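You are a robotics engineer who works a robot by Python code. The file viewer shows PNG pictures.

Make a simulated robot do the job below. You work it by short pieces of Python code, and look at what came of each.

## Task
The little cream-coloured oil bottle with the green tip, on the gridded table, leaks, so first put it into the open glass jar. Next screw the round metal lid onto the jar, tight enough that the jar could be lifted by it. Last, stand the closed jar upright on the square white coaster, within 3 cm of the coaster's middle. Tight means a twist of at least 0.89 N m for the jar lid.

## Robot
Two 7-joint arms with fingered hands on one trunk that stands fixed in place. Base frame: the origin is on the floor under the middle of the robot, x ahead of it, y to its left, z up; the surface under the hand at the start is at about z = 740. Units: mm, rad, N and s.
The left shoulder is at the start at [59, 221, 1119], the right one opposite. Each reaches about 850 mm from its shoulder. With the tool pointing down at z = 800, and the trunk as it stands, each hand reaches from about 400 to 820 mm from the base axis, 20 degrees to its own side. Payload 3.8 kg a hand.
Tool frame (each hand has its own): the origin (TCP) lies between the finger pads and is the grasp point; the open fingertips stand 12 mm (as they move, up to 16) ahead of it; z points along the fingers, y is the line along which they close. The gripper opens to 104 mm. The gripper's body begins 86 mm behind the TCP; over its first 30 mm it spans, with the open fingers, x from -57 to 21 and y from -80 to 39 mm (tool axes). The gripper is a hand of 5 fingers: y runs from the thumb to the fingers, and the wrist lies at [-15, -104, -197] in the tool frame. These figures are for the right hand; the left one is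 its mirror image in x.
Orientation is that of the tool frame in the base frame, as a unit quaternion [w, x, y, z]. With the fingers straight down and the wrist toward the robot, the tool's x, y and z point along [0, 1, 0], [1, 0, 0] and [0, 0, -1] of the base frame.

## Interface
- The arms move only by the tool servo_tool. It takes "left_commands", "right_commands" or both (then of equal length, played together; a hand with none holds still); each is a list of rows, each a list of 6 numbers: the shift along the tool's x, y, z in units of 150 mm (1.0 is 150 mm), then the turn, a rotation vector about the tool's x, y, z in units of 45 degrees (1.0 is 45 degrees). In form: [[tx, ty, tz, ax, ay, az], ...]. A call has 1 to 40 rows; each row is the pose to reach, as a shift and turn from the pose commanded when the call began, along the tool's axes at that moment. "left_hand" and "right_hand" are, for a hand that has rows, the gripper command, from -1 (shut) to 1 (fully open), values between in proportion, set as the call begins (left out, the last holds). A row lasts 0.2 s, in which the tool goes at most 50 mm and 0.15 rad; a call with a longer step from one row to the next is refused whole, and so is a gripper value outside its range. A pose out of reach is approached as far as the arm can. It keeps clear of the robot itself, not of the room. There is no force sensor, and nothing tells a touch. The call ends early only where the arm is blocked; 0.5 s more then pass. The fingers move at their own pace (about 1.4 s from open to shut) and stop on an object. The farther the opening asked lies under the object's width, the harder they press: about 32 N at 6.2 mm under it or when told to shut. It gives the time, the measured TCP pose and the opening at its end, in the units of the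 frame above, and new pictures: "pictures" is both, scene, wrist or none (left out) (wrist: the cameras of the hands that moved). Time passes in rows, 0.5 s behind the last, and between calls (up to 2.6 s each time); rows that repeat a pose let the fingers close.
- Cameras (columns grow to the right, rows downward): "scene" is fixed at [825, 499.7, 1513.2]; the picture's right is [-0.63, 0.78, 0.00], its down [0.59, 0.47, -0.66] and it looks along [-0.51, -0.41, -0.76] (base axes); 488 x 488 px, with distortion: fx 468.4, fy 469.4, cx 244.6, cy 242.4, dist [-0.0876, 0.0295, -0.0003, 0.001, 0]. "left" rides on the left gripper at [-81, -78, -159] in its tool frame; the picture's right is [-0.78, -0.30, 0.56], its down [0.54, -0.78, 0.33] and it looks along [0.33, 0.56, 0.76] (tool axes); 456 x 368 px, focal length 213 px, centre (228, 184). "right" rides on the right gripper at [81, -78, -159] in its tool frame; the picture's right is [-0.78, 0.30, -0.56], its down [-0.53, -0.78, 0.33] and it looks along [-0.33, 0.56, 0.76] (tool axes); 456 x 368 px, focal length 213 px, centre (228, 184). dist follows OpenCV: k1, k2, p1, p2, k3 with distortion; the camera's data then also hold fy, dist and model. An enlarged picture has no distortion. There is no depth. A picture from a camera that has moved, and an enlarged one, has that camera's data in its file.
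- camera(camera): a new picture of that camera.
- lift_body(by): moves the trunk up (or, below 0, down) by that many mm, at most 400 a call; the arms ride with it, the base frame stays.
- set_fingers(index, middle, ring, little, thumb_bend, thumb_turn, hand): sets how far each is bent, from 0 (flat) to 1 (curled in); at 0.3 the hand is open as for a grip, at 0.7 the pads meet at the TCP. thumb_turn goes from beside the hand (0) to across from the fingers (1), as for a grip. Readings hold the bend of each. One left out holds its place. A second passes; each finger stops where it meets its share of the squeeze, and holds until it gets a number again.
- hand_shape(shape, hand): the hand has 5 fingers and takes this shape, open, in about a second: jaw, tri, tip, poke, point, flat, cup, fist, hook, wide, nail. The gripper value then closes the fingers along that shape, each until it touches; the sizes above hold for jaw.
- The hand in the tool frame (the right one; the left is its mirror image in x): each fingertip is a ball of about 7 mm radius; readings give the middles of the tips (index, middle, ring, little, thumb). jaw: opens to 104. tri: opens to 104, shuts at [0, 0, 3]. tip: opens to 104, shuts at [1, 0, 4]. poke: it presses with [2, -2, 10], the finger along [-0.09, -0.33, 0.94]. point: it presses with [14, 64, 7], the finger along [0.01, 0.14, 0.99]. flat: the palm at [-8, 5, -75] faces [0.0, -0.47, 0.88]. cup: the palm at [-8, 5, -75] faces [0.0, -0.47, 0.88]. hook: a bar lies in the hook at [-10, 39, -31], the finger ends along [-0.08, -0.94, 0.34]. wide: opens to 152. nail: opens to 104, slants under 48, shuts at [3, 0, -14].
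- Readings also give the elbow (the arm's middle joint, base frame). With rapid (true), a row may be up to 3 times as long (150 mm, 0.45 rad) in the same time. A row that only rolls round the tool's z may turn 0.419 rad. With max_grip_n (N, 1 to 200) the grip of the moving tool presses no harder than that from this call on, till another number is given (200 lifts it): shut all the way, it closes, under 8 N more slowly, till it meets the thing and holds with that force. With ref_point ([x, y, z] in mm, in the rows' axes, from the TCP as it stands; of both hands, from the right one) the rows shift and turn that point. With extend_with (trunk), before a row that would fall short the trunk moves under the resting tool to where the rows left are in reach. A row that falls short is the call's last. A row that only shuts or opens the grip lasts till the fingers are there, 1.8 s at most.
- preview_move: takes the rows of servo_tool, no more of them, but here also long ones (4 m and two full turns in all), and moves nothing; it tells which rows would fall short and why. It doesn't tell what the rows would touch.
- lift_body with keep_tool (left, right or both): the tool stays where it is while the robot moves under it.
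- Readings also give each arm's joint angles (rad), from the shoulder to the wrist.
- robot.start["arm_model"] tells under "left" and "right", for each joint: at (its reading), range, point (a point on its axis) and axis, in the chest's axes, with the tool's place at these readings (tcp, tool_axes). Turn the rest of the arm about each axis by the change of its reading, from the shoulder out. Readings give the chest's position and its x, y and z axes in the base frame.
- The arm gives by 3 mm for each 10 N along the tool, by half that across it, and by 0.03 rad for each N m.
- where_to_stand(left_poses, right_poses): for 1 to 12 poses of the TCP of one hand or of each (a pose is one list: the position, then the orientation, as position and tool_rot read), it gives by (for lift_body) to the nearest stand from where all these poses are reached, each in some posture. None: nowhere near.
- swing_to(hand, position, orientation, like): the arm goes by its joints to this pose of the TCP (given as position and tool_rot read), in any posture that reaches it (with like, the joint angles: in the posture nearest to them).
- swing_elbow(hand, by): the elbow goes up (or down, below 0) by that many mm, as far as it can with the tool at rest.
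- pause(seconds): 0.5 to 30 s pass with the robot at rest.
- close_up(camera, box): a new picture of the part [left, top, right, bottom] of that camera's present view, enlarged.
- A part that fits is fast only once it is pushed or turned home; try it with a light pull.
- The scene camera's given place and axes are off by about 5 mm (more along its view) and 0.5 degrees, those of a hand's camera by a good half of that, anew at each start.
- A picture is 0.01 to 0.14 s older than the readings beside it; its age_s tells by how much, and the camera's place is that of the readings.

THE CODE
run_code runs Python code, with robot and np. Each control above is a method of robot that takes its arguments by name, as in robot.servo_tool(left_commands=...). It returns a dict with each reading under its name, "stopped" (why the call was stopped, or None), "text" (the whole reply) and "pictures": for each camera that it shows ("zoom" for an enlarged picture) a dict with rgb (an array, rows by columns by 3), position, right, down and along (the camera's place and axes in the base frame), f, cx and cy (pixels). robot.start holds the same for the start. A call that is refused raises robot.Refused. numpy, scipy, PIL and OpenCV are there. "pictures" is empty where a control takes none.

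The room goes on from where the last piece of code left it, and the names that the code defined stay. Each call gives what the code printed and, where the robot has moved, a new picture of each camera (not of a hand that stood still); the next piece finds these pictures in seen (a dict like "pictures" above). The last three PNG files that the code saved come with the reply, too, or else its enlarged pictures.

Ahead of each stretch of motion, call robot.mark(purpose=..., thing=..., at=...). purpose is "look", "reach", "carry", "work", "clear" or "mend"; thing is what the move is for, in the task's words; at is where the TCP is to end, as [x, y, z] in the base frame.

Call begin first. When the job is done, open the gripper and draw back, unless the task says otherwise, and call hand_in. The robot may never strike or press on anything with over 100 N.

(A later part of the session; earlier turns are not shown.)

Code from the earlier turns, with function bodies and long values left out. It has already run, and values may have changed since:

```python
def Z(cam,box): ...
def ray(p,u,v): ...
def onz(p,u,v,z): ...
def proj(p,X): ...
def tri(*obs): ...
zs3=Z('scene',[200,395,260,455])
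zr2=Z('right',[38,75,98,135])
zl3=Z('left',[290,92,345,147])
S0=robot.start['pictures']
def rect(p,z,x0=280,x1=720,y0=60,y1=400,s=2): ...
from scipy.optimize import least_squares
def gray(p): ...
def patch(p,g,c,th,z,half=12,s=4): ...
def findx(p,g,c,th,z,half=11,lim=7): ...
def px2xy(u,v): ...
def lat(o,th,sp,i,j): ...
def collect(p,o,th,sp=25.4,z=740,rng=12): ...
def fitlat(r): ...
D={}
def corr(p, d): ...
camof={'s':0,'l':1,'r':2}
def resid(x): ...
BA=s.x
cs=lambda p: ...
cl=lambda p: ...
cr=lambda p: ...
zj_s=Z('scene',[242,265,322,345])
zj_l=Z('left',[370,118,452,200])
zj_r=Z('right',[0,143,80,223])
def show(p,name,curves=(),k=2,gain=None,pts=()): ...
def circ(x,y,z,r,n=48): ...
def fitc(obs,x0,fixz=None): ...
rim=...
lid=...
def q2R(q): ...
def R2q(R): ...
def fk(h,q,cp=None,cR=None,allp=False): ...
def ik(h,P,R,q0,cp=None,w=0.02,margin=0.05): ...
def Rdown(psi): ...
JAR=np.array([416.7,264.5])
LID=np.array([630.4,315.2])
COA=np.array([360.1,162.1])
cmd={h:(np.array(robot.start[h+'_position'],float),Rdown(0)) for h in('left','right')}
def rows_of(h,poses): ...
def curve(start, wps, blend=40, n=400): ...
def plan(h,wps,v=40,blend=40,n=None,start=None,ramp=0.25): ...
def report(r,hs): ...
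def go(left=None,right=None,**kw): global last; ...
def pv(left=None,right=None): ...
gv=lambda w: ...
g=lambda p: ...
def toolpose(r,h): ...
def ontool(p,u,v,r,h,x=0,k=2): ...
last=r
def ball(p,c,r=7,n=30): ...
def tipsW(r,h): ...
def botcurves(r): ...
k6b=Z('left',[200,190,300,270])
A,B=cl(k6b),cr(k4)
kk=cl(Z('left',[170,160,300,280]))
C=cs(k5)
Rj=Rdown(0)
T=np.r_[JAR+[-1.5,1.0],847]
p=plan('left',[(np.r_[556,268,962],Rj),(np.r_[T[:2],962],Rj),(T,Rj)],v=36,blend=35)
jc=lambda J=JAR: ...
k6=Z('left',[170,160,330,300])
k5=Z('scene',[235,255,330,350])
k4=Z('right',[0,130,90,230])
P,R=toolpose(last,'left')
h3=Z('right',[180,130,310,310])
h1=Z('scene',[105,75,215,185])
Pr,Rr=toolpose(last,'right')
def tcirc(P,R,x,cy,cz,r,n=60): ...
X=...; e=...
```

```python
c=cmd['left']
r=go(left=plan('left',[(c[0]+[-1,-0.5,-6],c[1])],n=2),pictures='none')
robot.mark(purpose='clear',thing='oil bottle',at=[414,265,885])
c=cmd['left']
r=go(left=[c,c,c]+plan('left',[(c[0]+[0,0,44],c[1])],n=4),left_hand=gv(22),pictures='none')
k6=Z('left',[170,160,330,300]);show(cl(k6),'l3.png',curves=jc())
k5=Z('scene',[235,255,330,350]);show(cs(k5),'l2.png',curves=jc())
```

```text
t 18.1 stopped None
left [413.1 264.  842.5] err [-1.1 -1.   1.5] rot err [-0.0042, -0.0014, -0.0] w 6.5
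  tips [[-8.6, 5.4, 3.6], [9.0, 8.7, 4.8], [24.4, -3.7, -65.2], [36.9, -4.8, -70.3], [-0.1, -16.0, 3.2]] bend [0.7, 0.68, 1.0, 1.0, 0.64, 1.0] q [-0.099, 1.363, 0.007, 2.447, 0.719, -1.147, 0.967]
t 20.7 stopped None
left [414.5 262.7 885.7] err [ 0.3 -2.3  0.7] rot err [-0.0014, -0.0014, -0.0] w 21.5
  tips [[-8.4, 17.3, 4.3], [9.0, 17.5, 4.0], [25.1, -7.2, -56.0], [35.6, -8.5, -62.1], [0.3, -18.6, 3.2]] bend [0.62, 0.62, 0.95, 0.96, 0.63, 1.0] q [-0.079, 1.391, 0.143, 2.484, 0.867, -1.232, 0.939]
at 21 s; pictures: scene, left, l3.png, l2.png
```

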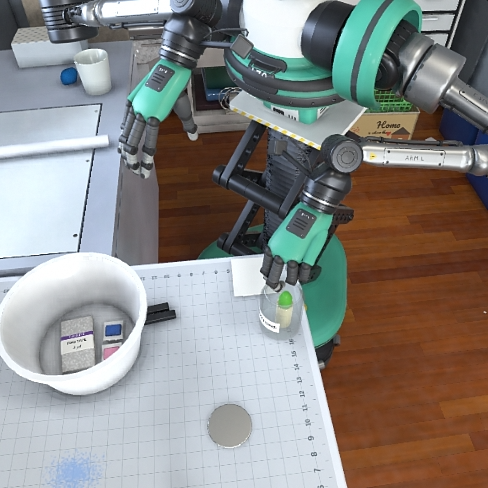

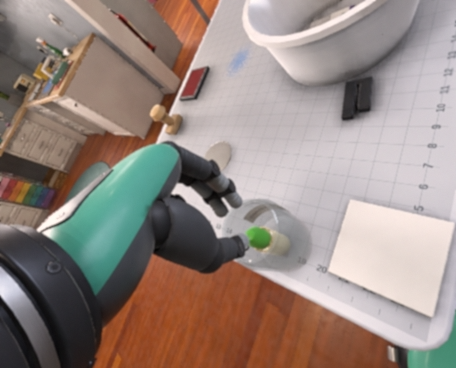

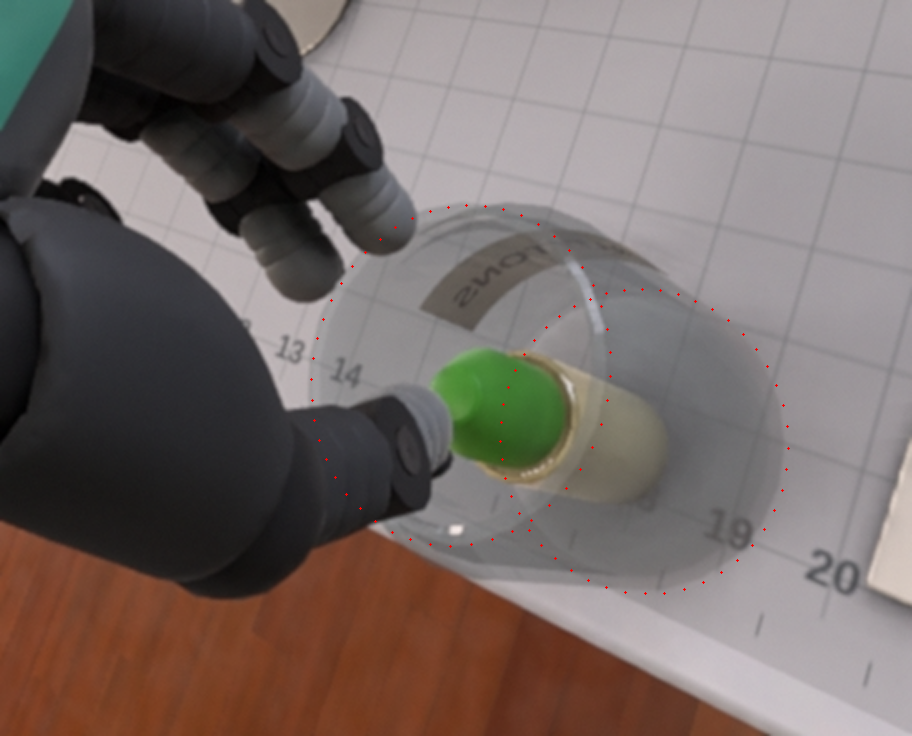

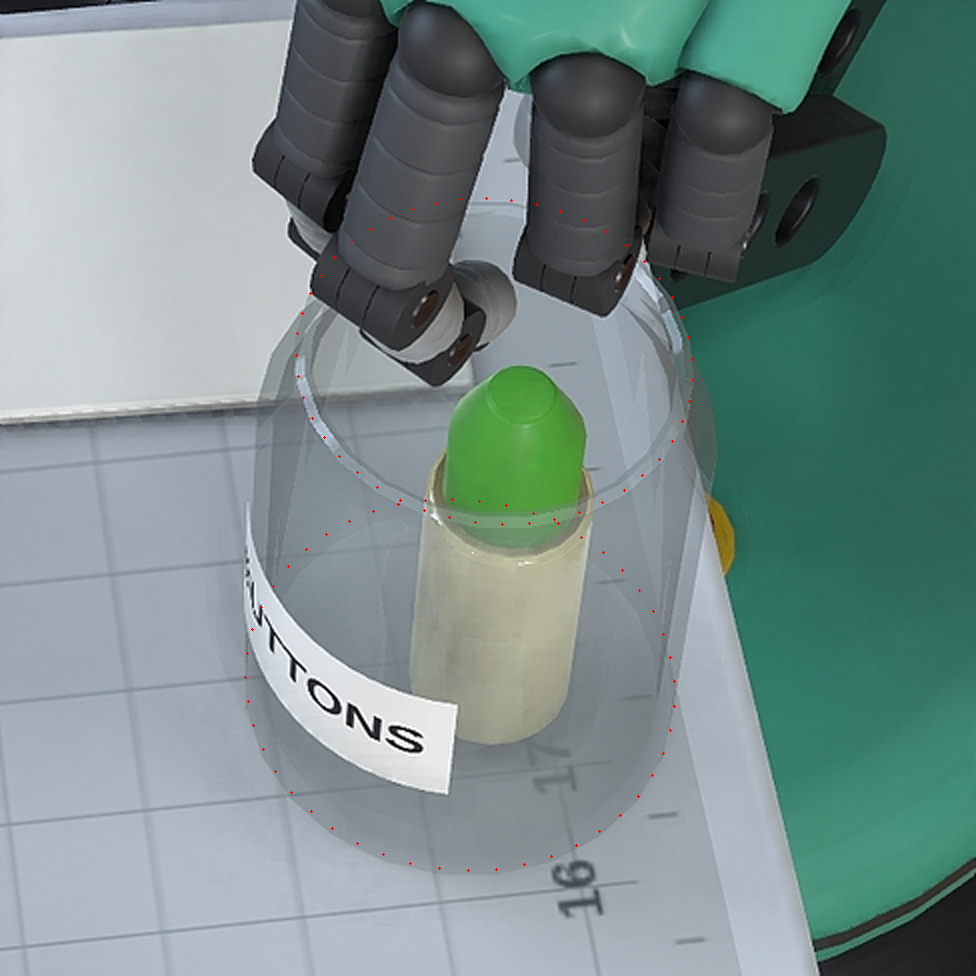

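```python
def Rside(a,b):
    a,b=np.radians([a,b]);d=np.array([np.cos(a),np.sin(a),0]);up=np.array([0,0,1.])
    z=d*np.cos(b)-up*np.sin(b);x=up*np.cos(b)+d*np.sin(b);return np.stack([x,np.cross(z,x),z],1)
qR=np.array(last['right_joint angles'])
for a in(60,75,90,105):
  for b in(12,22):
    q=qR.copy();ps=plan('right',[(np.r_[JAR,795]-90*Rside(a,b)[:,2],Rside(a,b)),(np.r_[JAR,795],Rside(a,b))],n=8)
    for P,R in ps: q,e,er=ik('right',P,R,q)
    pts=fk('right',q,allp=True)[2]
    print(a,b,q,round(e,1),'elbow',pts[3].round(),'wrist',pts[5].round())
    pv(right=ps)
print('---- left')
for ps0,ps1 in((0,60),(30,60),(30,90)):
    seq=[(np.r_[LID,800],Rdown(ps0)),(np.r_[LID,752],Rdown(ps0)),(np.r_[LID-[30,0],880],Rdown(ps0)),(np.r_[JAR,880],Rdown(ps1)),(np.r_[JAR,855],Rdown(ps1))]+[(np.r_[JAR,855],Rdown(s_)) for s_ in range(ps1-15,-215,-15)]
    print(ps0,ps1,len(seq));pv(left=seq)
```

```text
60 12 [ 1.7  -0.35 -2.23  1.6  -2.81  1.34  0.45] 7.4 elbow [ 324.  -98. 1089.] wrist [244. 153. 890.]
right hand would fall short: row 6, 7, 8 (row 6: joint 2, 5 at its end (1 is at the shoulder); short by 20.0 mm and 0.105 rad; the last pose is in reach with the trunk moved by -50.0 mm; with extend_with the robot looks for a place from which the rows are in reach)
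right fingertips at the last pose, as now bent (base frame): [[469.0, 239.0, 800.0], [468.0, 236.0, 784.0], [465.0, 230.0, 768.0], [452.0, 212.0, 757.0], [366.0, 295.0, 795.0]]
60 22 [ 1.68 -0.35 -2.22  1.59 -2.81  1.35  0.34] 4.2 elbow [ 324.  -98. 1085.] wrist [244. 156. 891.]
right hand would fall short: row 7, 8 (row 7: joint 2, 5 at its end (1 is at the shoulder); short by 20.0 mm and 0.017 rad; another posture of the arm reaches the last pose; with extend_with the robot looks for a place from which the rows are in reach)
right fingertips at the last pose, as now bent (base frame): [[469.0, 240.0, 800.0], [467.0, 234.0, 783.0], [462.0, 226.0, 769.0], [449.0, 207.0, 762.0], [366.0, 295.0, 794.0]]
75 12 [ 1.83 -0.35 -2.3   1.65 -2.81  1.15  0.47] 6.0 elbow [ 327.  -99. 1123.] wrist [264. 133. 898.]
right hand would fall short: row 5, 6, 7, 8 (row 5: joint 5 at its end (1 is at the shoulder); short by 43.0 mm and 0.227 rad; another posture of the arm reaches the last pose; with extend_with the robot looks for a place from which the rows are in reach)
right fingertips at the last pose, as now bent (base frame): [[474.0, 253.0, 800.0], [474.0, 251.0, 784.0], [472.0, 243.0, 768.0], [464.0, 223.0, 757.0], [360.0, 281.0, 795.0]]
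75 22 [ 1.85 -0.35 -2.3   1.65 -2.81  1.12  0.38] 3.5 elbow [ 327.  -99. 1127.] wrist [268. 132. 900.]
right hand would fall short: row 5, 6, 7, 8 (row 5: joint 2, 5 at its end (1 is at the shoulder); short by 6.0 mm and 0.017 rad; another posture of the arm reaches the last pose; with extend_with the robot looks for a place from which the rows are in reach)
right fingertips at the last pose, as now bent (base frame): [[474.0, 254.0, 800.0], [473.0, 249.0, 783.0], [471.0, 239.0, 769.0], [463.0, 217.0, 762.0], [360.0, 281.0, 794.0]]
90 12 [ 0.17 -0.12 -0.78  1.54 -2.69  0.26 -2.25] 0.0 elbow [  80. -164.  832.] wrist [312.  68. 821.]
right hand would fall short: row 5, 6, 7, 8 (row 5: joint 5 at its end (1 is at the shoulder); short by 32.0 mm and 0.175 rad; another posture of the arm reaches the last pose; with extend_with the robot looks for a place from which the rows are in reach)
right fingertips at the last pose, as now bent (base frame): [[475.0, 268.0, 800.0], [475.0, 266.0, 784.0], [475.0, 258.0, 768.0], [473.0, 237.0, 757.0], [357.0, 266.0, 795.0]]
90 22 [-0.   -0.35 -0.6   1.62 -2.81  0.52 -2.56] 0.1 elbow [  37. -104.  851.] wrist [313.  75. 854.]
right hand would fall short: row 5, 6, 7, 8 (row 5: joint 5 at its end (1 is at the shoulder); short by 19.0 mm and 0.087 rad; another posture of the arm reaches the last pose; with extend_with the robot looks for a place from which the rows are in reach)
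right fingertips at the last pose, as now bent (base frame): [[475.0, 269.0, 800.0], [475.0, 264.0, 783.0], [475.0, 254.0, 769.0], [473.0, 231.0, 762.0], [357.0, 266.0, 794.0]]
105 12 [ 0.77  0.18 -1.32  1.44 -2.68  0.06 -1.54] 0.0 elbow [ 229. -245.  881.] wrist [367.  48. 821.]
every row is in reach
right fingertips at the last pose, as now bent (base frame): [[471.0, 283.0, 800.0], [473.0, 281.0, 784.0], [475.0, 274.0, 768.0], [479.0, 252.0, 757.0], [359.0, 251.0, 795.0]]
105 22 [ 0.81  0.19 -1.32  1.53 -2.77  0.28 -1.51] 0.0 elbow [ 239. -247.  889.] wrist [365.  55. 855.]
every row is in reach
right fingertips at the last pose, as now bent (base frame): [[471.0, 284.0, 800.0], [474.0, 279.0, 783.0], [476.0, 269.0, 769.0], [480.0, 246.0, 762.0], [359.0, 251.0, 794.0]]
---- left
0 60 23
left hand would fall short: row 21, 22, 23 (row 21: joint 2, 7 at its end (1 is at the shoulder); short by 2.0 mm and 1.134 rad; another posture of the arm reaches the last pose; with extend_with the robot looks for a place from which the rows are in reach)
left fingertips at the last pose, as now bent (base frame): [[405.0, 280.0, 852.0], [396.0, 265.0, 852.0], [410.0, 238.0, 911.0], [405.0, 228.0, 918.0], [433.0, 254.0, 853.0]]
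30 60 23
left hand would fall short: row 21, 22, 23 (row 21: joint 2, 7 at its end (1 is at the shoulder); short by 2.0 mm and 1.134 rad; another posture of the arm reaches the last pose; with extend_with the robot looks for a place from which the rows are in reach)
left fingertips at the last pose, as now bent (base frame): [[405.0, 280.0, 852.0], [396.0, 265.0, 852.0], [410.0, 238.0, 911.0], [405.0, 228.0, 918.0], [433.0, 254.0, 853.0]]
30 90 25
left hand would fall short: row 23, 24, 25 (row 23: joint 2, 7 at its end (1 is at the shoulder); short by 2.0 mm and 1.134 rad; another posture of the arm reaches the last pose; with extend_with the robot looks for a place from which the rows are in reach)
left fingertips at the last pose, as now bent (base frame): [[405.0, 280.0, 852.0], [396.0, 265.0, 852.0], [410.0, 238.0, 911.0], [405.0, 228.0, 918.0], [433.0, 254.0, 853.0]]
at 21 s; pictures: scene
```

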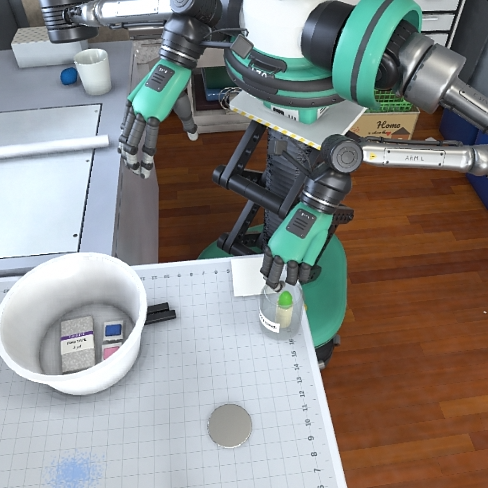

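```python
s0=cs(S0['scene']);r0=cr(S0['right']);l0=cl(S0['left'])
print('bucket',fitc([(s0,[(85,253),(147,305),(75,391),(135,360),(20,282),(0,330)],1),(r0,[(195,93),(163,140),(225,197),(255,135),(180,175)],1)],[600,0,850,110]))
for u,v in[(168,303),(176,317),(147,324)]:print('clip',onz(s0,u,v,750))
RA=Rside(106,12);RG=np.r_[JAR,793]+2*RA[:,2]
pR=plan('right',[(RG-120*RA[:,2]+[-10,0,60],Rside(108,22)),(RG-55*RA[:,2],RA),(RG,RA)],v=42,blend=60)
pv(right=pR)
box=np.array([[x,y,z] for x in(-58,24) for y,z in((74,-30),(66,11),(-68,11),(45,-90),(-70,-129),(-10,-129))]+[[-15,-104,-197]])
for P,R in pR:
    W=P+(R@box.T).T;print(P.round(),'minz',W[:,2].min().round(),'maxx',W[:,0].max().round(),'y at maxx',W[W[:,0].argmax(),1].round(),'ymax',W[:,1].max().round())
pv(right=pR[::2]+[(RG,RA),(RG+[0,0,20],RA),(np.r_[COA,815],Rside(112,12)),(np.r_[COA,797],Rside(112,12)),(np.r_[COA,797]-90*Rside(112,12)[:,2],Rside(112,12))])
pL=plan('left',[(np.r_[520,290,890],Rdown(15)),(np.r_[LID,815],Rdown(30)),(np.r_[LID,772],Rdown(30))],v=42,blend=60,n=len(pR)-3)
pv(left=pL,right=pR)
```

```text
bucket (array([681.78,  23.67, 853.47, 130.16]), array([ 5.7, -6.6,  4.8, 10.3,  2.3, -9.5, -4.2, -5.5, -0.6,  3.5, -0.2]))
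clip [522.94  72.03 750.  ]
clip [536.3  106.29 750.  ]
clip [581.84  73.9  750.  ]
every row is in reach
right fingertips at the last pose, as now bent (base frame): [[471.0, 286.0, 798.0], [472.0, 284.0, 781.0], [474.0, 277.0, 765.0], [478.0, 255.0, 755.0], [359.0, 252.0, 792.0]]
[ 429.   36. 1038.] minz 1026.0 maxx 504.0 y at maxx -22.0 ymax 61.0
[ 430.   40. 1033.] minz 1018.0 maxx 505.0 y at maxx -18.0 ymax 66.0
[ 430.   47. 1024.] minz 1005.0 maxx 506.0 y at maxx -12.0 ymax 74.0
[ 431.   56. 1011.] minz 987.0 maxx 508.0 y at maxx -3.0 ymax 85.0
[432.  67. 996.] minz 964.0 maxx 511.0 y at maxx 9.0 ymax 99.0
[433.  79. 979.] minz 942.0 maxx 514.0 y at maxx 23.0 ymax 113.0
[434.  91. 963.] minz 920.0 maxx 516.0 y at maxx 37.0 ymax 126.0
[435. 103. 947.] minz 899.0 maxx 518.0 y at maxx 53.0 ymax 140.0
[435. 114. 931.] minz 879.0 maxx 520.0 y at maxx 69.0 ymax 152.0
[436. 126. 915.] minz 860.0 maxx 522.0 y at maxx 86.0 ymax 165.0
[437. 138. 899.] minz 842.0 maxx 523.0 y at maxx 104.0 ymax 177.0
[438. 153. 879.] minz 821.0 maxx 523.0 y at maxx 126.0 ymax 191.0
[436. 177. 849.] minz 790.0 maxx 520.0 y at maxx 155.0 ymax 214.0
[432. 204. 821.] minz 762.0 maxx 515.0 y at maxx 183.0 ymax 239.0
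[426. 230. 805.] minz 745.0 maxx 509.0 y at maxx 210.0 ymax 263.0
[421. 250. 797.] minz 738.0 maxx 503.0 y at maxx 230.0 ymax 283.0
[417. 262. 794.] minz 734.0 maxx 500.0 y at maxx 243.0 ymax 295.0
[416. 266. 793.] minz 734.0 maxx 499.0 y at maxx 247.0 ymax 300.0
every row is in reach
right fingertips at the last pose, as now bent (base frame): [[445.0, 106.0, 821.0], [447.0, 104.0, 804.0], [450.0, 97.0, 788.0], [456.0, 76.0, 778.0], [337.0, 60.0, 815.0]]
every row is in reach
left fingertips at the last pose, as now bent (base frame): [[650.0, 315.0, 769.0], [641.0, 331.0, 769.0], [611.0, 332.0, 828.0], [605.0, 341.0, 835.0], [613.0, 304.0, 770.0]]
right fingertips at the last pose, as now bent (base frame): [[471.0, 286.0, 798.0], [472.0, 284.0, 781.0], [474.0, 277.0, 765.0], [478.0, 255.0, 755.0], [359.0, 252.0, 792.0]]
at 21 s; pictures: scene
```

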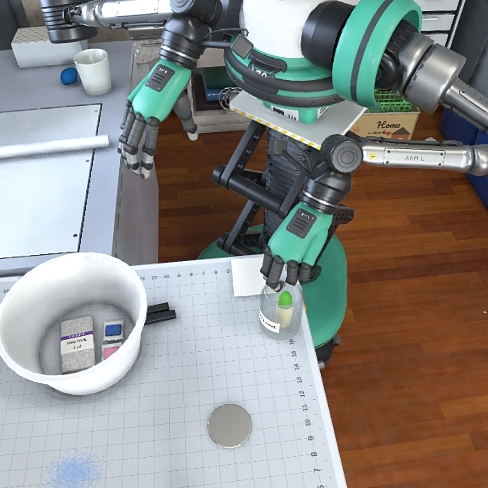

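```python
robot.mark(purpose='reach',thing='round metal lid (left hand) and glass jar (right hand)',at=[*LID,772])
r=go(left=pL,right=pR,left_hand=gv(88),right_hand=1,pictures='none')
print(r['text'])
lc=lambda L=LID:[circ(*L,743.3,35.8)]
k6=Z('left',[150,130,330,320]);show(cl(k6),'l3.png',curves=lc()+[ball(k6,t) for t in tipsW(r,'left')])
k5=Z('scene',[205,235,335,365]);show(cs(k5),'l2.png',curves=jc())
k4=robot.camera(camera='right')['pictures']['right'];show(cr(k4),'l1.png',curves=jc()+lc())
```

```text
t 24.7 stopped None
left [631.8 313.7 773.1] err [ 1.4 -1.5  1.1] rot err [-0.0025, 0.0037, -0.0] w 88.6
  tips [[-8.8, 50.6, 4.3], [9.3, 51.2, 4.3], [25.1, -7.2, -56.0], [35.6, -8.5, -62.1], [0.7, -51.9, 3.4]] bend [0.36, 0.37, 0.95, 0.96, 0.35, 0.98] q [0.836, 0.674, -0.644, 1.477, 0.354, -1.333, 0.976]
right [415.3 266.4 792.6] err [-0.86  0.02  0.02] rot err [-0.0027, -0.0016, -0.0028] w 103.8
  tips [[6.2, 58.0, 2.8], [-11.3, 58.8, 4.4], [-28.2, 59.0, -0.6], [-42.5, 57.1, -18.6], [-0.1, -59.1, 2.1]] bend [0.3, 0.3, 0.3, 0.3, 0.3, 0.97] q [0.787, 0.178, -1.335, 1.429, -2.468, 0.047, -1.733]
time_s: 24.7
left_position: [631.8, 313.7, 773.1]
left_tool_rot: [-0.001, 0.5, 0.866, -0.002]
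left_grip_width: 88.6
left_shape: tri
left_bend: [0.36, 0.37, 0.95, 0.96, 0.35, 0.98]
left_fingertips: [[-8.8, 50.6, 4.3], [9.3, 51.2, 4.3], [25.1, -7.2, -56.0], [35.6, -8.5, -62.1], [0.7, -51.9, 3.4]]
left_joint angles: [0.836, 0.674, -0.644, 1.477, 0.354, -1.333, 0.976]
left_elbow: [224.7, 388.3, 941.9]
right_position: [415.3, 266.4, 792.6]
right_tool_rot: [-0.501, 0.469, 0.621, 0.379]
right_grip_width: 103.8
right_shape: jaw
right_bend: [0.3, 0.3, 0.3, 0.3, 0.3, 0.97]
right_fingertips: [[6.2, 58.0, 2.8], [-11.3, 58.8, 4.4], [-28.2, 59.0, -0.6], [-42.5, 57.1, -18.6], [-0.1, -59.1, 2.1]]
right_joint angles: [0.787, 0.178, -1.335, 1.429, -2.468, 0.047, -1.733]
right_elbow: [234.4, -246.3, 883.1]
left joints allow a turn about the tool's z of: [1.92, -1.396]
right joints allow a turn about the tool's z of: [2.443, -1.222]
trunk travel left (down, up): [-200.0, 256.0]
chest position: [20.0, 0.7, 1125.7]
chest axes: [[0.9849, 0.0, -0.1731], [0.0, 1.0, -0.0001], [0.1731, 0.0001, 0.9849]]
at 25 s; pictures: scene, right, left, l3.png, l2.png, l1.png
```

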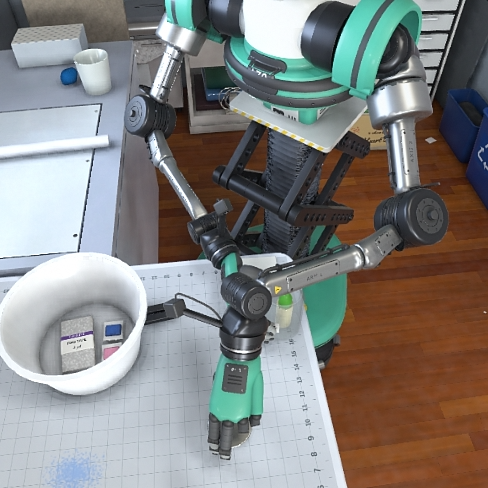

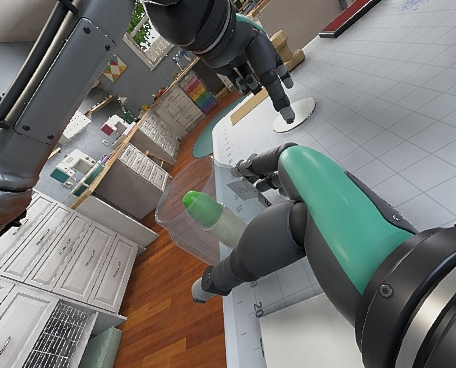

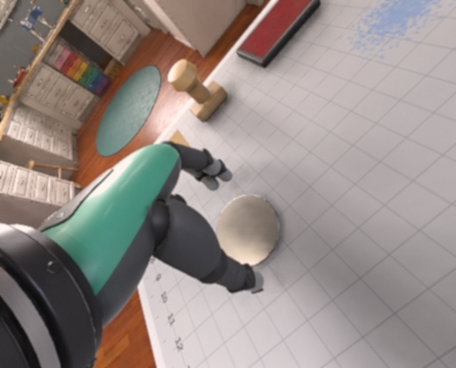

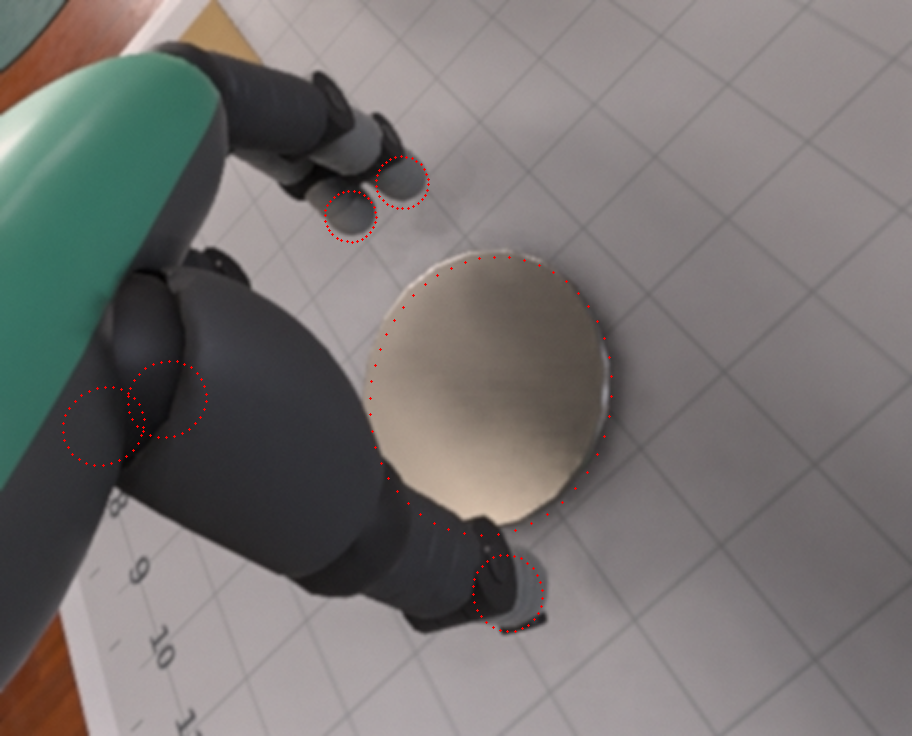

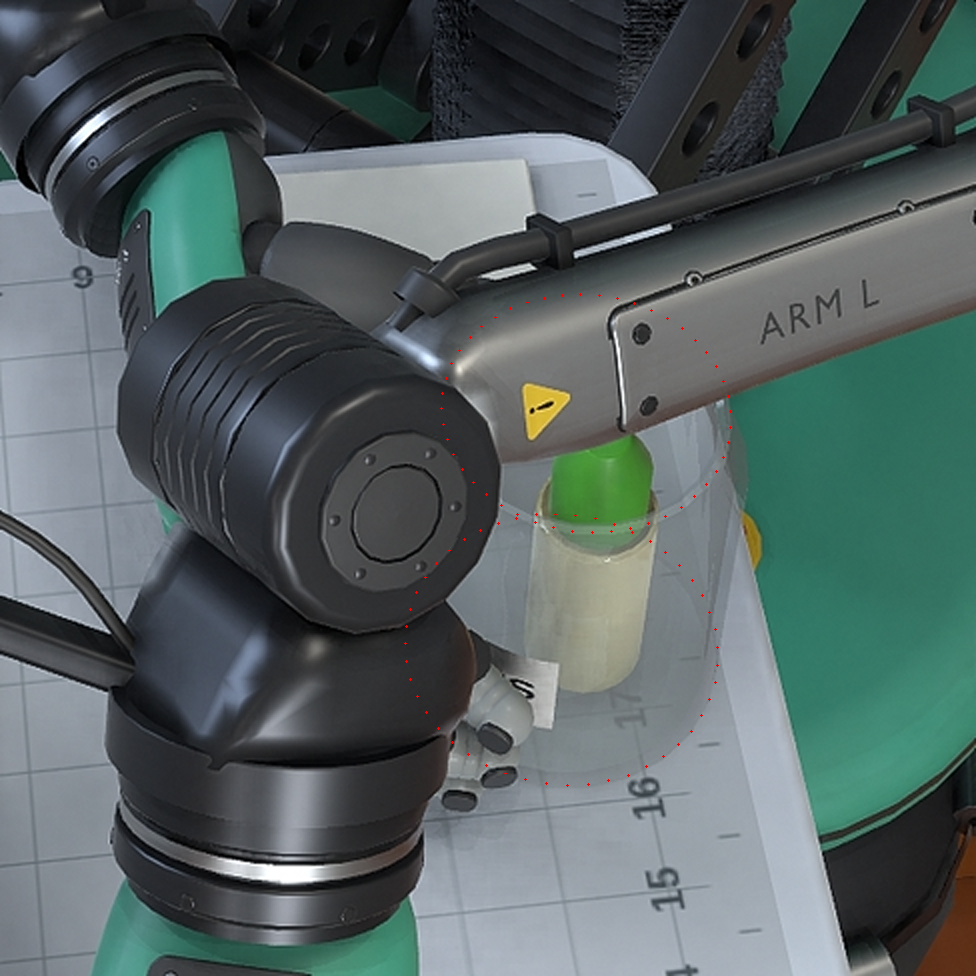

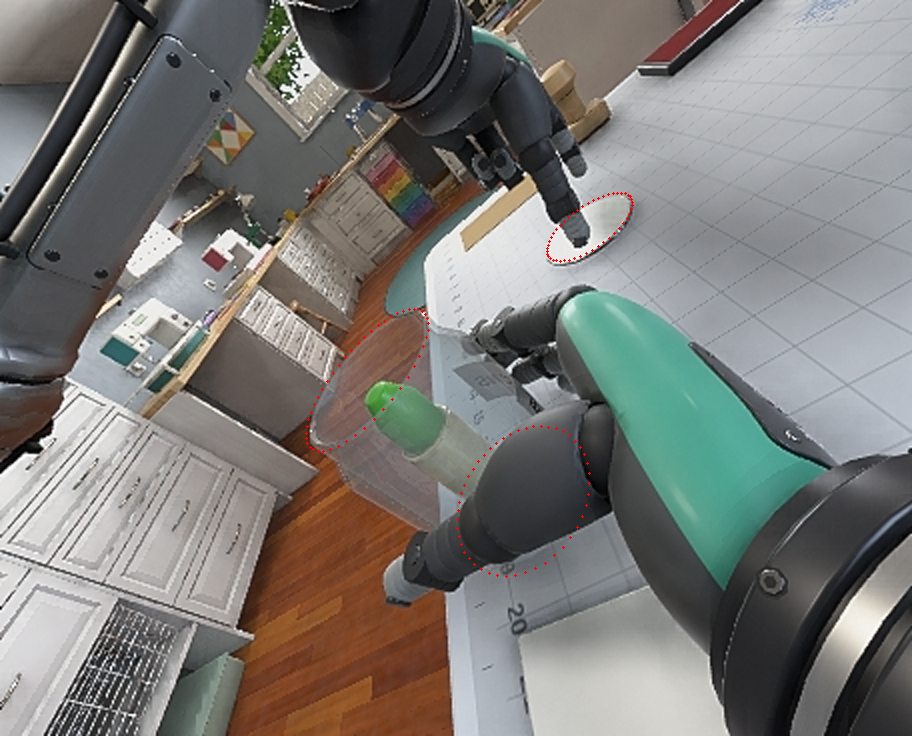

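```python
m1=Z('right',[266,90,322,138]);show(cr(m1),'l1.png')
m2=Z('left',[205,185,295,275]);show(cl(m2),'l2.png')
m3=Z('right',[145,145,235,235]);show(cr(m3),'l3.png',curves=jc())
gL=Z('left',[200,40,456,368]);gR=Z('right',[270,20,456,230]);gR2=Z('right',[260,70,360,150]);gL2=Z('left',[230,140,380,320])
for n,p,c in(('lB',gL,cl),('lC',gL2,cl),('rC',gR,cr),('rD',gR2,cr)):
    r_=collect(c(p),BA[:2],BA[2],BA[3],z=741.2,rng=14);D[n]=(p,r_)
    d=np.array([a[2:4]-lat(BA[:2],BA[2],BA[3],a[0],a[1]) for a in r_]);print(n,len(r_),np.median(d,0),np.median(np.abs(d-np.median(d,0)),0))
```

```text
lB 70 [1.97 1.69] [0.46 0.28]
lC 20 [1.68 1.3 ] [0.25 0.22]
rC 91 [-4.34 -0.79] [1.05 0.96]
rD 18 [-5.14 -1.38] [0.6  0.61]
at 25 s; pictures: l1.png, l2.png, l3.png
```

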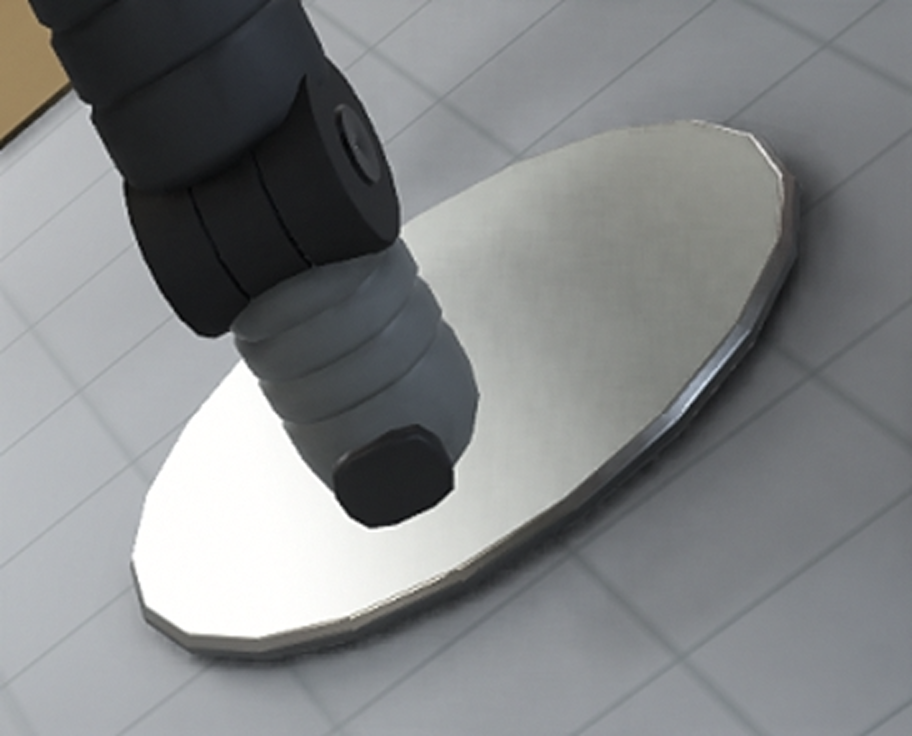

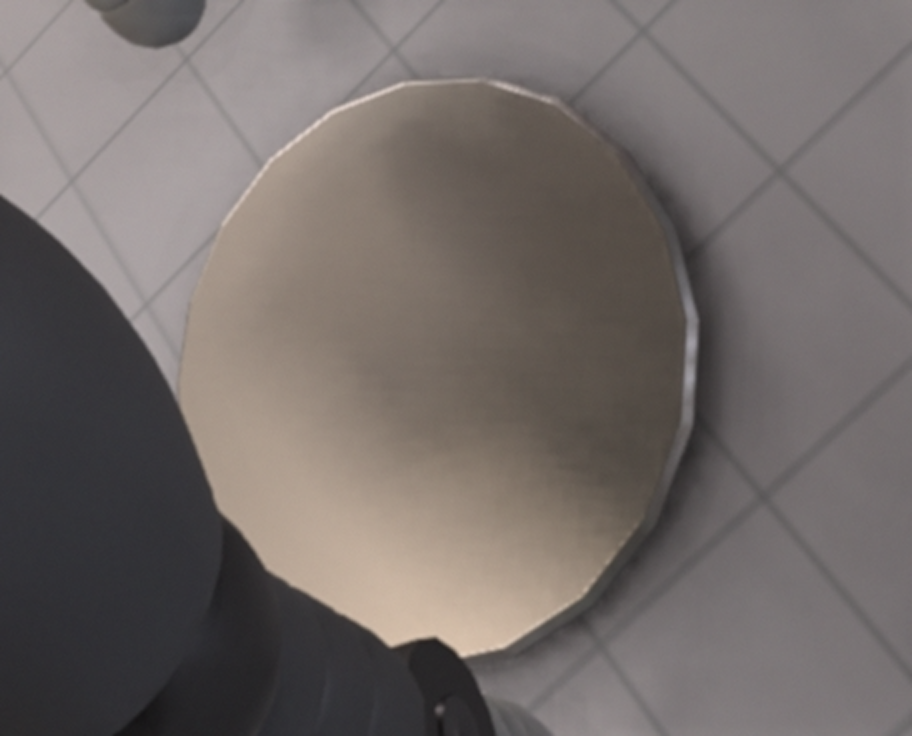

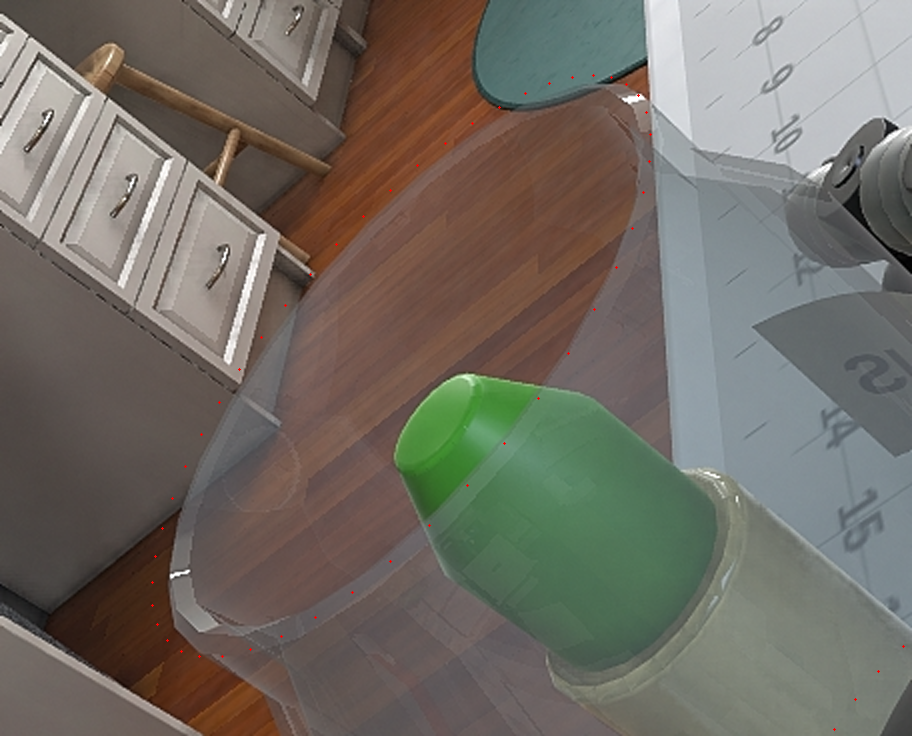

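```python
grp={'sA':0,'sB':0,'lA':1,'rA':2,'rB':2,'lB':3,'lC':3,'rC':4,'rD':4}
def resid2(x):
    o=x[:2];th,sp,z=x[2:5];C=x[5:23].reshape(3,6);E=x[23:].reshape(-1,6);out=[]
    for n,(p,r) in D.items():
        q=corr(p,C[camof[n[0]]]+(E[grp[n]-1] if grp[n] else 0))
        XY=o+sp*r[:,:1]*np.array([np.cos(th),np.sin(th)])+sp*r[:,1:2]*np.array([-np.sin(th),np.cos(th)])
        e=((proj(q,np.c_[XY,np.full(len(r),z)])-r[:,4:6])/0.6).ravel()
        out.append(e/(1+(e/2)**2)**0.25)
    out.append(C[0,:3]/np.array([4,4,7]));out.append(C[0,3:]/np.radians(0.45))
    for k in (1,2):
        out.append(C[k,:3]/np.array([2.2,2.2,3.5]));out.append(C[k,3:]/np.radians(0.27))
    out.append((E[:,:3]/0.6).ravel());out.append((E[:,3:]/0.002).ravel())
    out.append([(z-740)/4,(sp-25.4)/0.3])
    return np.concatenate(out)
s=least_squares(resid2,np.r_[BA,np.zeros(24)],x_scale='jac')
BA2=s.x;CC2=BA2[5:23].reshape(3,6).copy();EE=BA2[23:].reshape(-1,6)
print(BA2[:2],np.degrees(BA2[2]),BA2[3:5]);print(CC2[:,:3],np.degrees(CC2[:,3:]));print(EE[:,:3],np.degrees(EE[:,3:]))
print(np.sqrt(np.diag(np.linalg.inv(s.jac.T@s.jac)))[:5])
c2=lambda p,cam,g=0:corr(p,CC2[camof[cam]]+(EE[g-1] if g else 0))
lid2=[(c2(zs3,'s'),lid[0][1],2),(c2(zr2,'r',2),lid[1][1],2),(c2(zl3,'l',1),lid[2][1],2),
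 (c2(m1,'r',4),[(698,121),(752,137),(781,177),(777,238),(735,322),(665,412),(565,497),(455,570),(345,620),(257,638),(187,634),(146,608),(133,560),(147,497)],2),
 (c2(m2,'l',3),[(405,84),(482,82),(552,102),(617,152),(663,227),(686,320),(679,425),(643,520),(585,594),(510,648),(225,225),(272,162),(333,113)],2)]
print(fitc(lid2,[630,315,745,35]))
print('outer',fitc([(c2(m1,'r',4),[(795,255),(752,338),(682,425),(575,515),(465,585),(355,636),(265,655),(195,652)],2)],[630,315,742,36]))
rim2=[(c2(zj_s,'s'),rim[0][1],2),(c2(zj_l,'l',1),rim[1][1],2),(c2(zj_r,'r',2),rim[2][1],2)]
print(fitc(rim2,[420,265,850,35])[0])
```

```text
[546.38 201.38] 45.03971828392771 [ 25.36 741.12]
[[ 3.55  2.54 -4.27]
 [-0.22  1.59  1.49]
 [-1.56 -1.35 -0.51]] [[-0.12  0.34  0.5 ]
 [ 0.09  0.02 -0.41]
 [-0.21  0.05  0.01]]
[[-0.21 -0.14 -0.09]
 [-0.09  0.14  0.09]
 [ 0.19  0.26  0.14]
 [-0.03 -0.24 -0.1 ]] [[ 0.01 -0.07 -0.06]
 [-0.03  0.   -0.  ]
 [ 0.    0.08 -0.02]
 [-0.01  0.01  0.  ]]
[1.3  0.82 0.   0.05 0.96]
(array([630.19, 317.44, 743.42,  35.76]), array([-0.4, -0.1,  0.1,  0.2,  0.3,  0.4,  0.3,  0.3,  0.2,  0.2, -0. ,
       -0. ,  0.2,  0.3, -0.1, -0.4, -0.4, -0.5, -0.4, -0.4, -0.5, -0.2,
        0. ,  0.1,  0.2,  0. ,  0.3,  0.6,  0.8,  0.5,  0.4,  0.4,  0.3,
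       -0.1, -0.9, -0.4, -0.6, -0.2,  0. ,  0.2,  0. , -0.1,  0.3,  0.9,
        1.1,  0. , -0.2, -0.4, -0. ,  0.3, -0.3, -0.4, -0.5, -0.4, -0.2,
       -0.3, -0.3,  0.1,  0.1,  0. , -0.2, -0.5, -0.1, -0.4, -0.1,  0.2,
       -0. ,  0.2,  0.4,  0.2,  0.3,  0.1, -0. ,  0.2,  0.2,  0. , -0. ,
       -0.1, -0. , -0. ,  0.3, -0.3, -0.2, -0.1]))
outer (array([378.5 , 109.97, 907.46,   0.  ]), array([0., 0., 0., 0., 0., 0., 0., 0.]))
[416.6  266.67 845.17  33.65]
at 25 s; pictures: none, as the robot has not moved
```

```python
CC=CC2;BA=BA2[:23]
LID=np.array([630.2,317.4]);JAR=np.array([416.8,266.7]);COA=np.array([360.0,164.3])
robot.mark(purpose='reach',thing='round metal lid (left hand) and glass jar (right hand)',at=[*LID,751])
eL=np.array(last['left_position'])-cmd['left'][0]
TL=np.r_[LID-eL[:2],748.5]
RG2=np.r_[JAR,793]+2*RA[:,2]+[0.6,0,0]
pL=plan('left',[(np.r_[TL[:2],760],Rdown(30)),(TL,Rdown(30))],n=5,blend=8)
r=go(left=pL,right=plan('right',[(RG2,RA)],n=2),left_hand=gv(83),right_hand=-1,max_grip_n=200,pictures='none')
m1=Z('right',[266,85,330,140]);show(cr(m1),'l1.png',curves=lc(LID))
m2=Z('left',[190,150,310,310]);show(cl(m2),'l2.png',curves=lc(LID))
m3=Z('right',[140,130,290,310]);show(cr(m3),'l3.png',curves=jc(JAR))
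print(tipsW(r,'left'))
```

```text
t 26.1 stopped None
left [629.4 318.  750.2] err [ 0.6 -0.9  1.7] rot err [0.0042, -0.0047, -0.0018] w 82.8
  tips [[-8.7, 48.1, 4.2], [8.7, 47.9, 3.0], [25.1, -7.2, -56.0], [35.9, -9.2, -60.9], [-0.7, -48.5, 2.6]] bend [0.38, 0.39, 0.95, 0.96, 0.38, 0.99] q [0.801, 0.672, -0.649, 1.454, 0.328, -1.276, 0.99]
right [416.8 267.1 793.5] err [-0.06 -1.48  0.92] rot err [-0.0017, -0.0023, -0.0015] w 75.4
  tips [[6.1, 43.4, 4.3], [-10.5, 43.3, 4.2], [-26.8, 42.1, 0.2], [-42.3, 43.8, -13.1], [0.6, -46.2, 4.0]] bend [0.42, 0.42, 0.43, 0.44, 0.4, 0.99] q [0.789, 0.171, -1.337, 1.421, -2.466, 0.045, -1.733]
[array([675.45, 334.45, 746.29]), array([666.6 , 349.43, 747.51]), array([610.38, 335.94, 806.19]), array([603.24, 344.28, 811.09]), array([587.72, 293.23, 747.3 ])]
at 26 s; pictures: scene, right, left, l1.png, l2.png, l3.png
```

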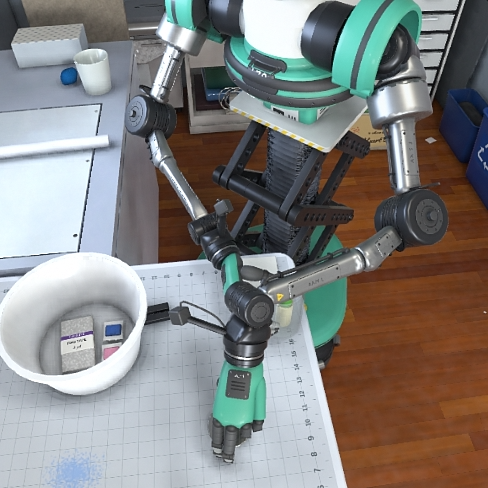

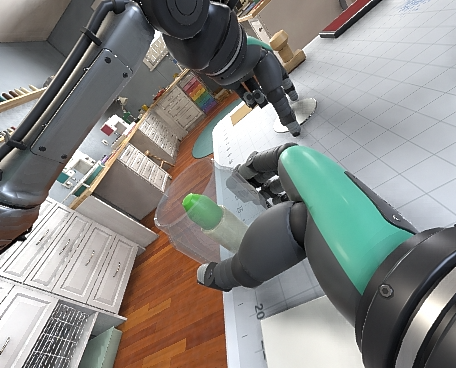

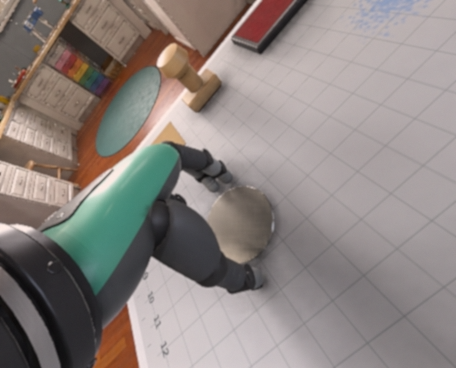

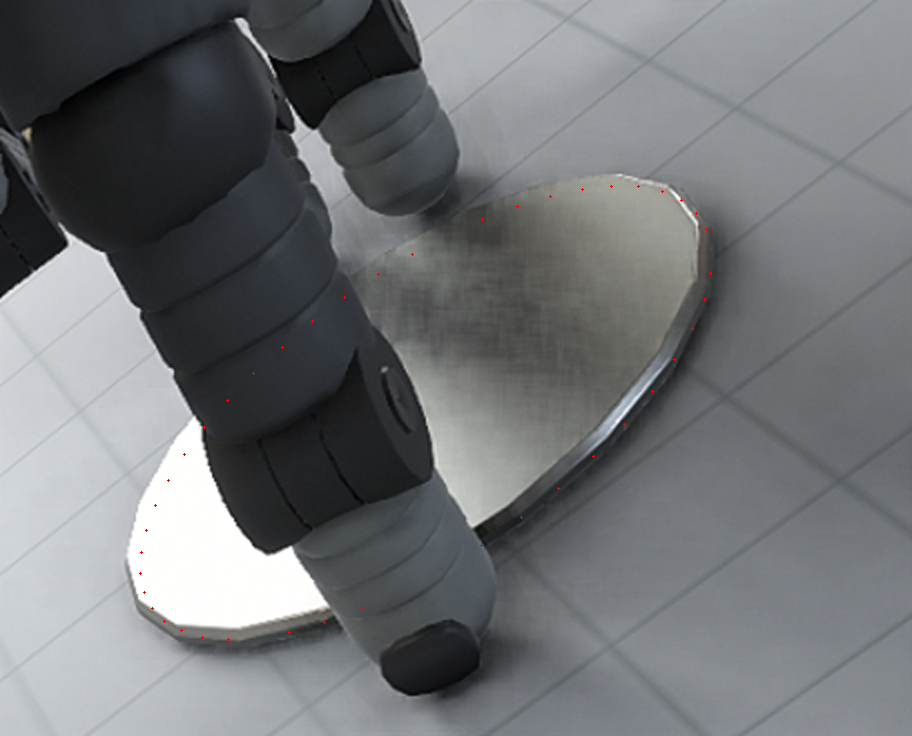

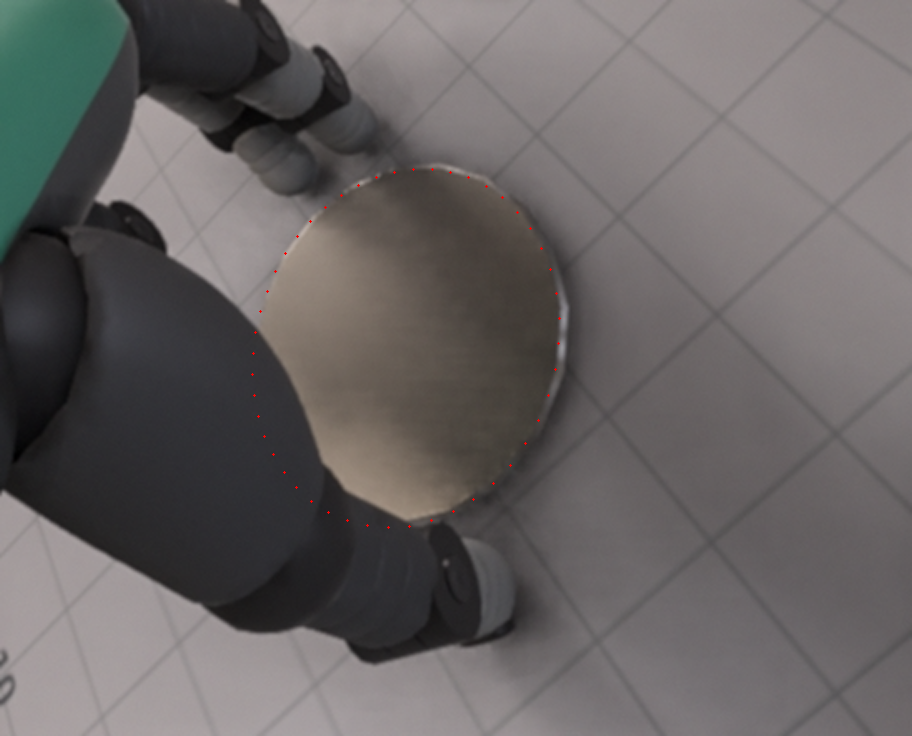

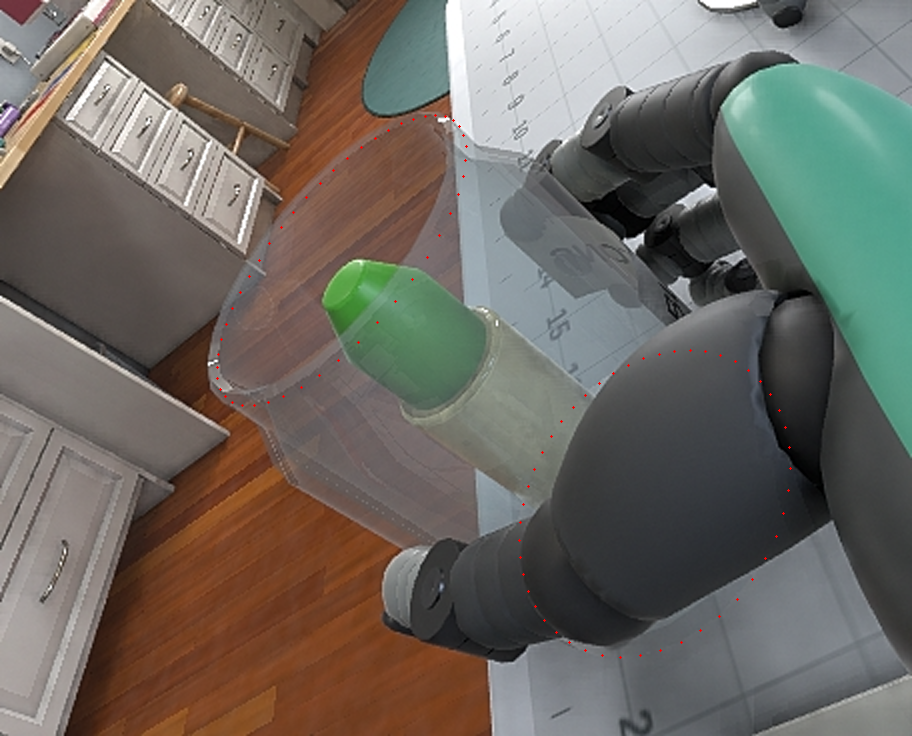

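```python
c=cmd['left']
r=go(left=[(c[0]+[0.3,-0.3,-1.5],c[1])],pictures='none')
r=go(left=[cmd['left']],left_hand=-1,max_grip_n=10,pictures='none')
m1=Z('right',[266,85,330,140]);show(cr(m1),'l1.png')
m2=Z('left',[190,150,310,310]);show(cl(m2),'l2.png',curves=lc(LID))
print(tipsW(r,'left'))
```

```text
t 26.8 stopped None
left [629.8 316.7 751. ] err [ 0.7 -1.9  4. ] rot err [0.0047, -0.0119, -0.0] w 82.8
  tips [[-8.7, 48.1, 4.2], [8.4, 46.9, 4.0], [25.1, -7.2, -56.0], [35.9, -9.2, -60.9], [-0.7, -48.5, 2.6]] bend [0.38, 0.39, 0.95, 0.96, 0.38, 0.99] q [0.801, 0.668, -0.651, 1.449, 0.319, -1.272, 0.993]
t 27.5 stopped None
left [631.3 317.8 750.6] err [ 2.2 -0.8  3.6] rot err [0.0039, -0.0092, -0.0] w 72.4
  tips [[-8.9, 42.7, 3.1], [9.2, 44.9, 3.4], [25.1, -7.2, -56.0], [35.9, -9.2, -60.9], [0.0, -45.2, 3.0]] bend [0.43, 0.41, 0.95, 0.96, 0.43, 0.99] q [0.805, 0.668, -0.649, 1.447, 0.325, -1.272, 0.99]
[array([672.76, 331.45, 747.93]), array([665.61, 348.23, 747.63]), array([612.  , 335.72, 806.5 ]), array([604.82, 344.05, 811.36]), array([592.18, 295.21, 747.15])]
at 27 s; pictures: scene, right, left, l1.png, l2.png
```

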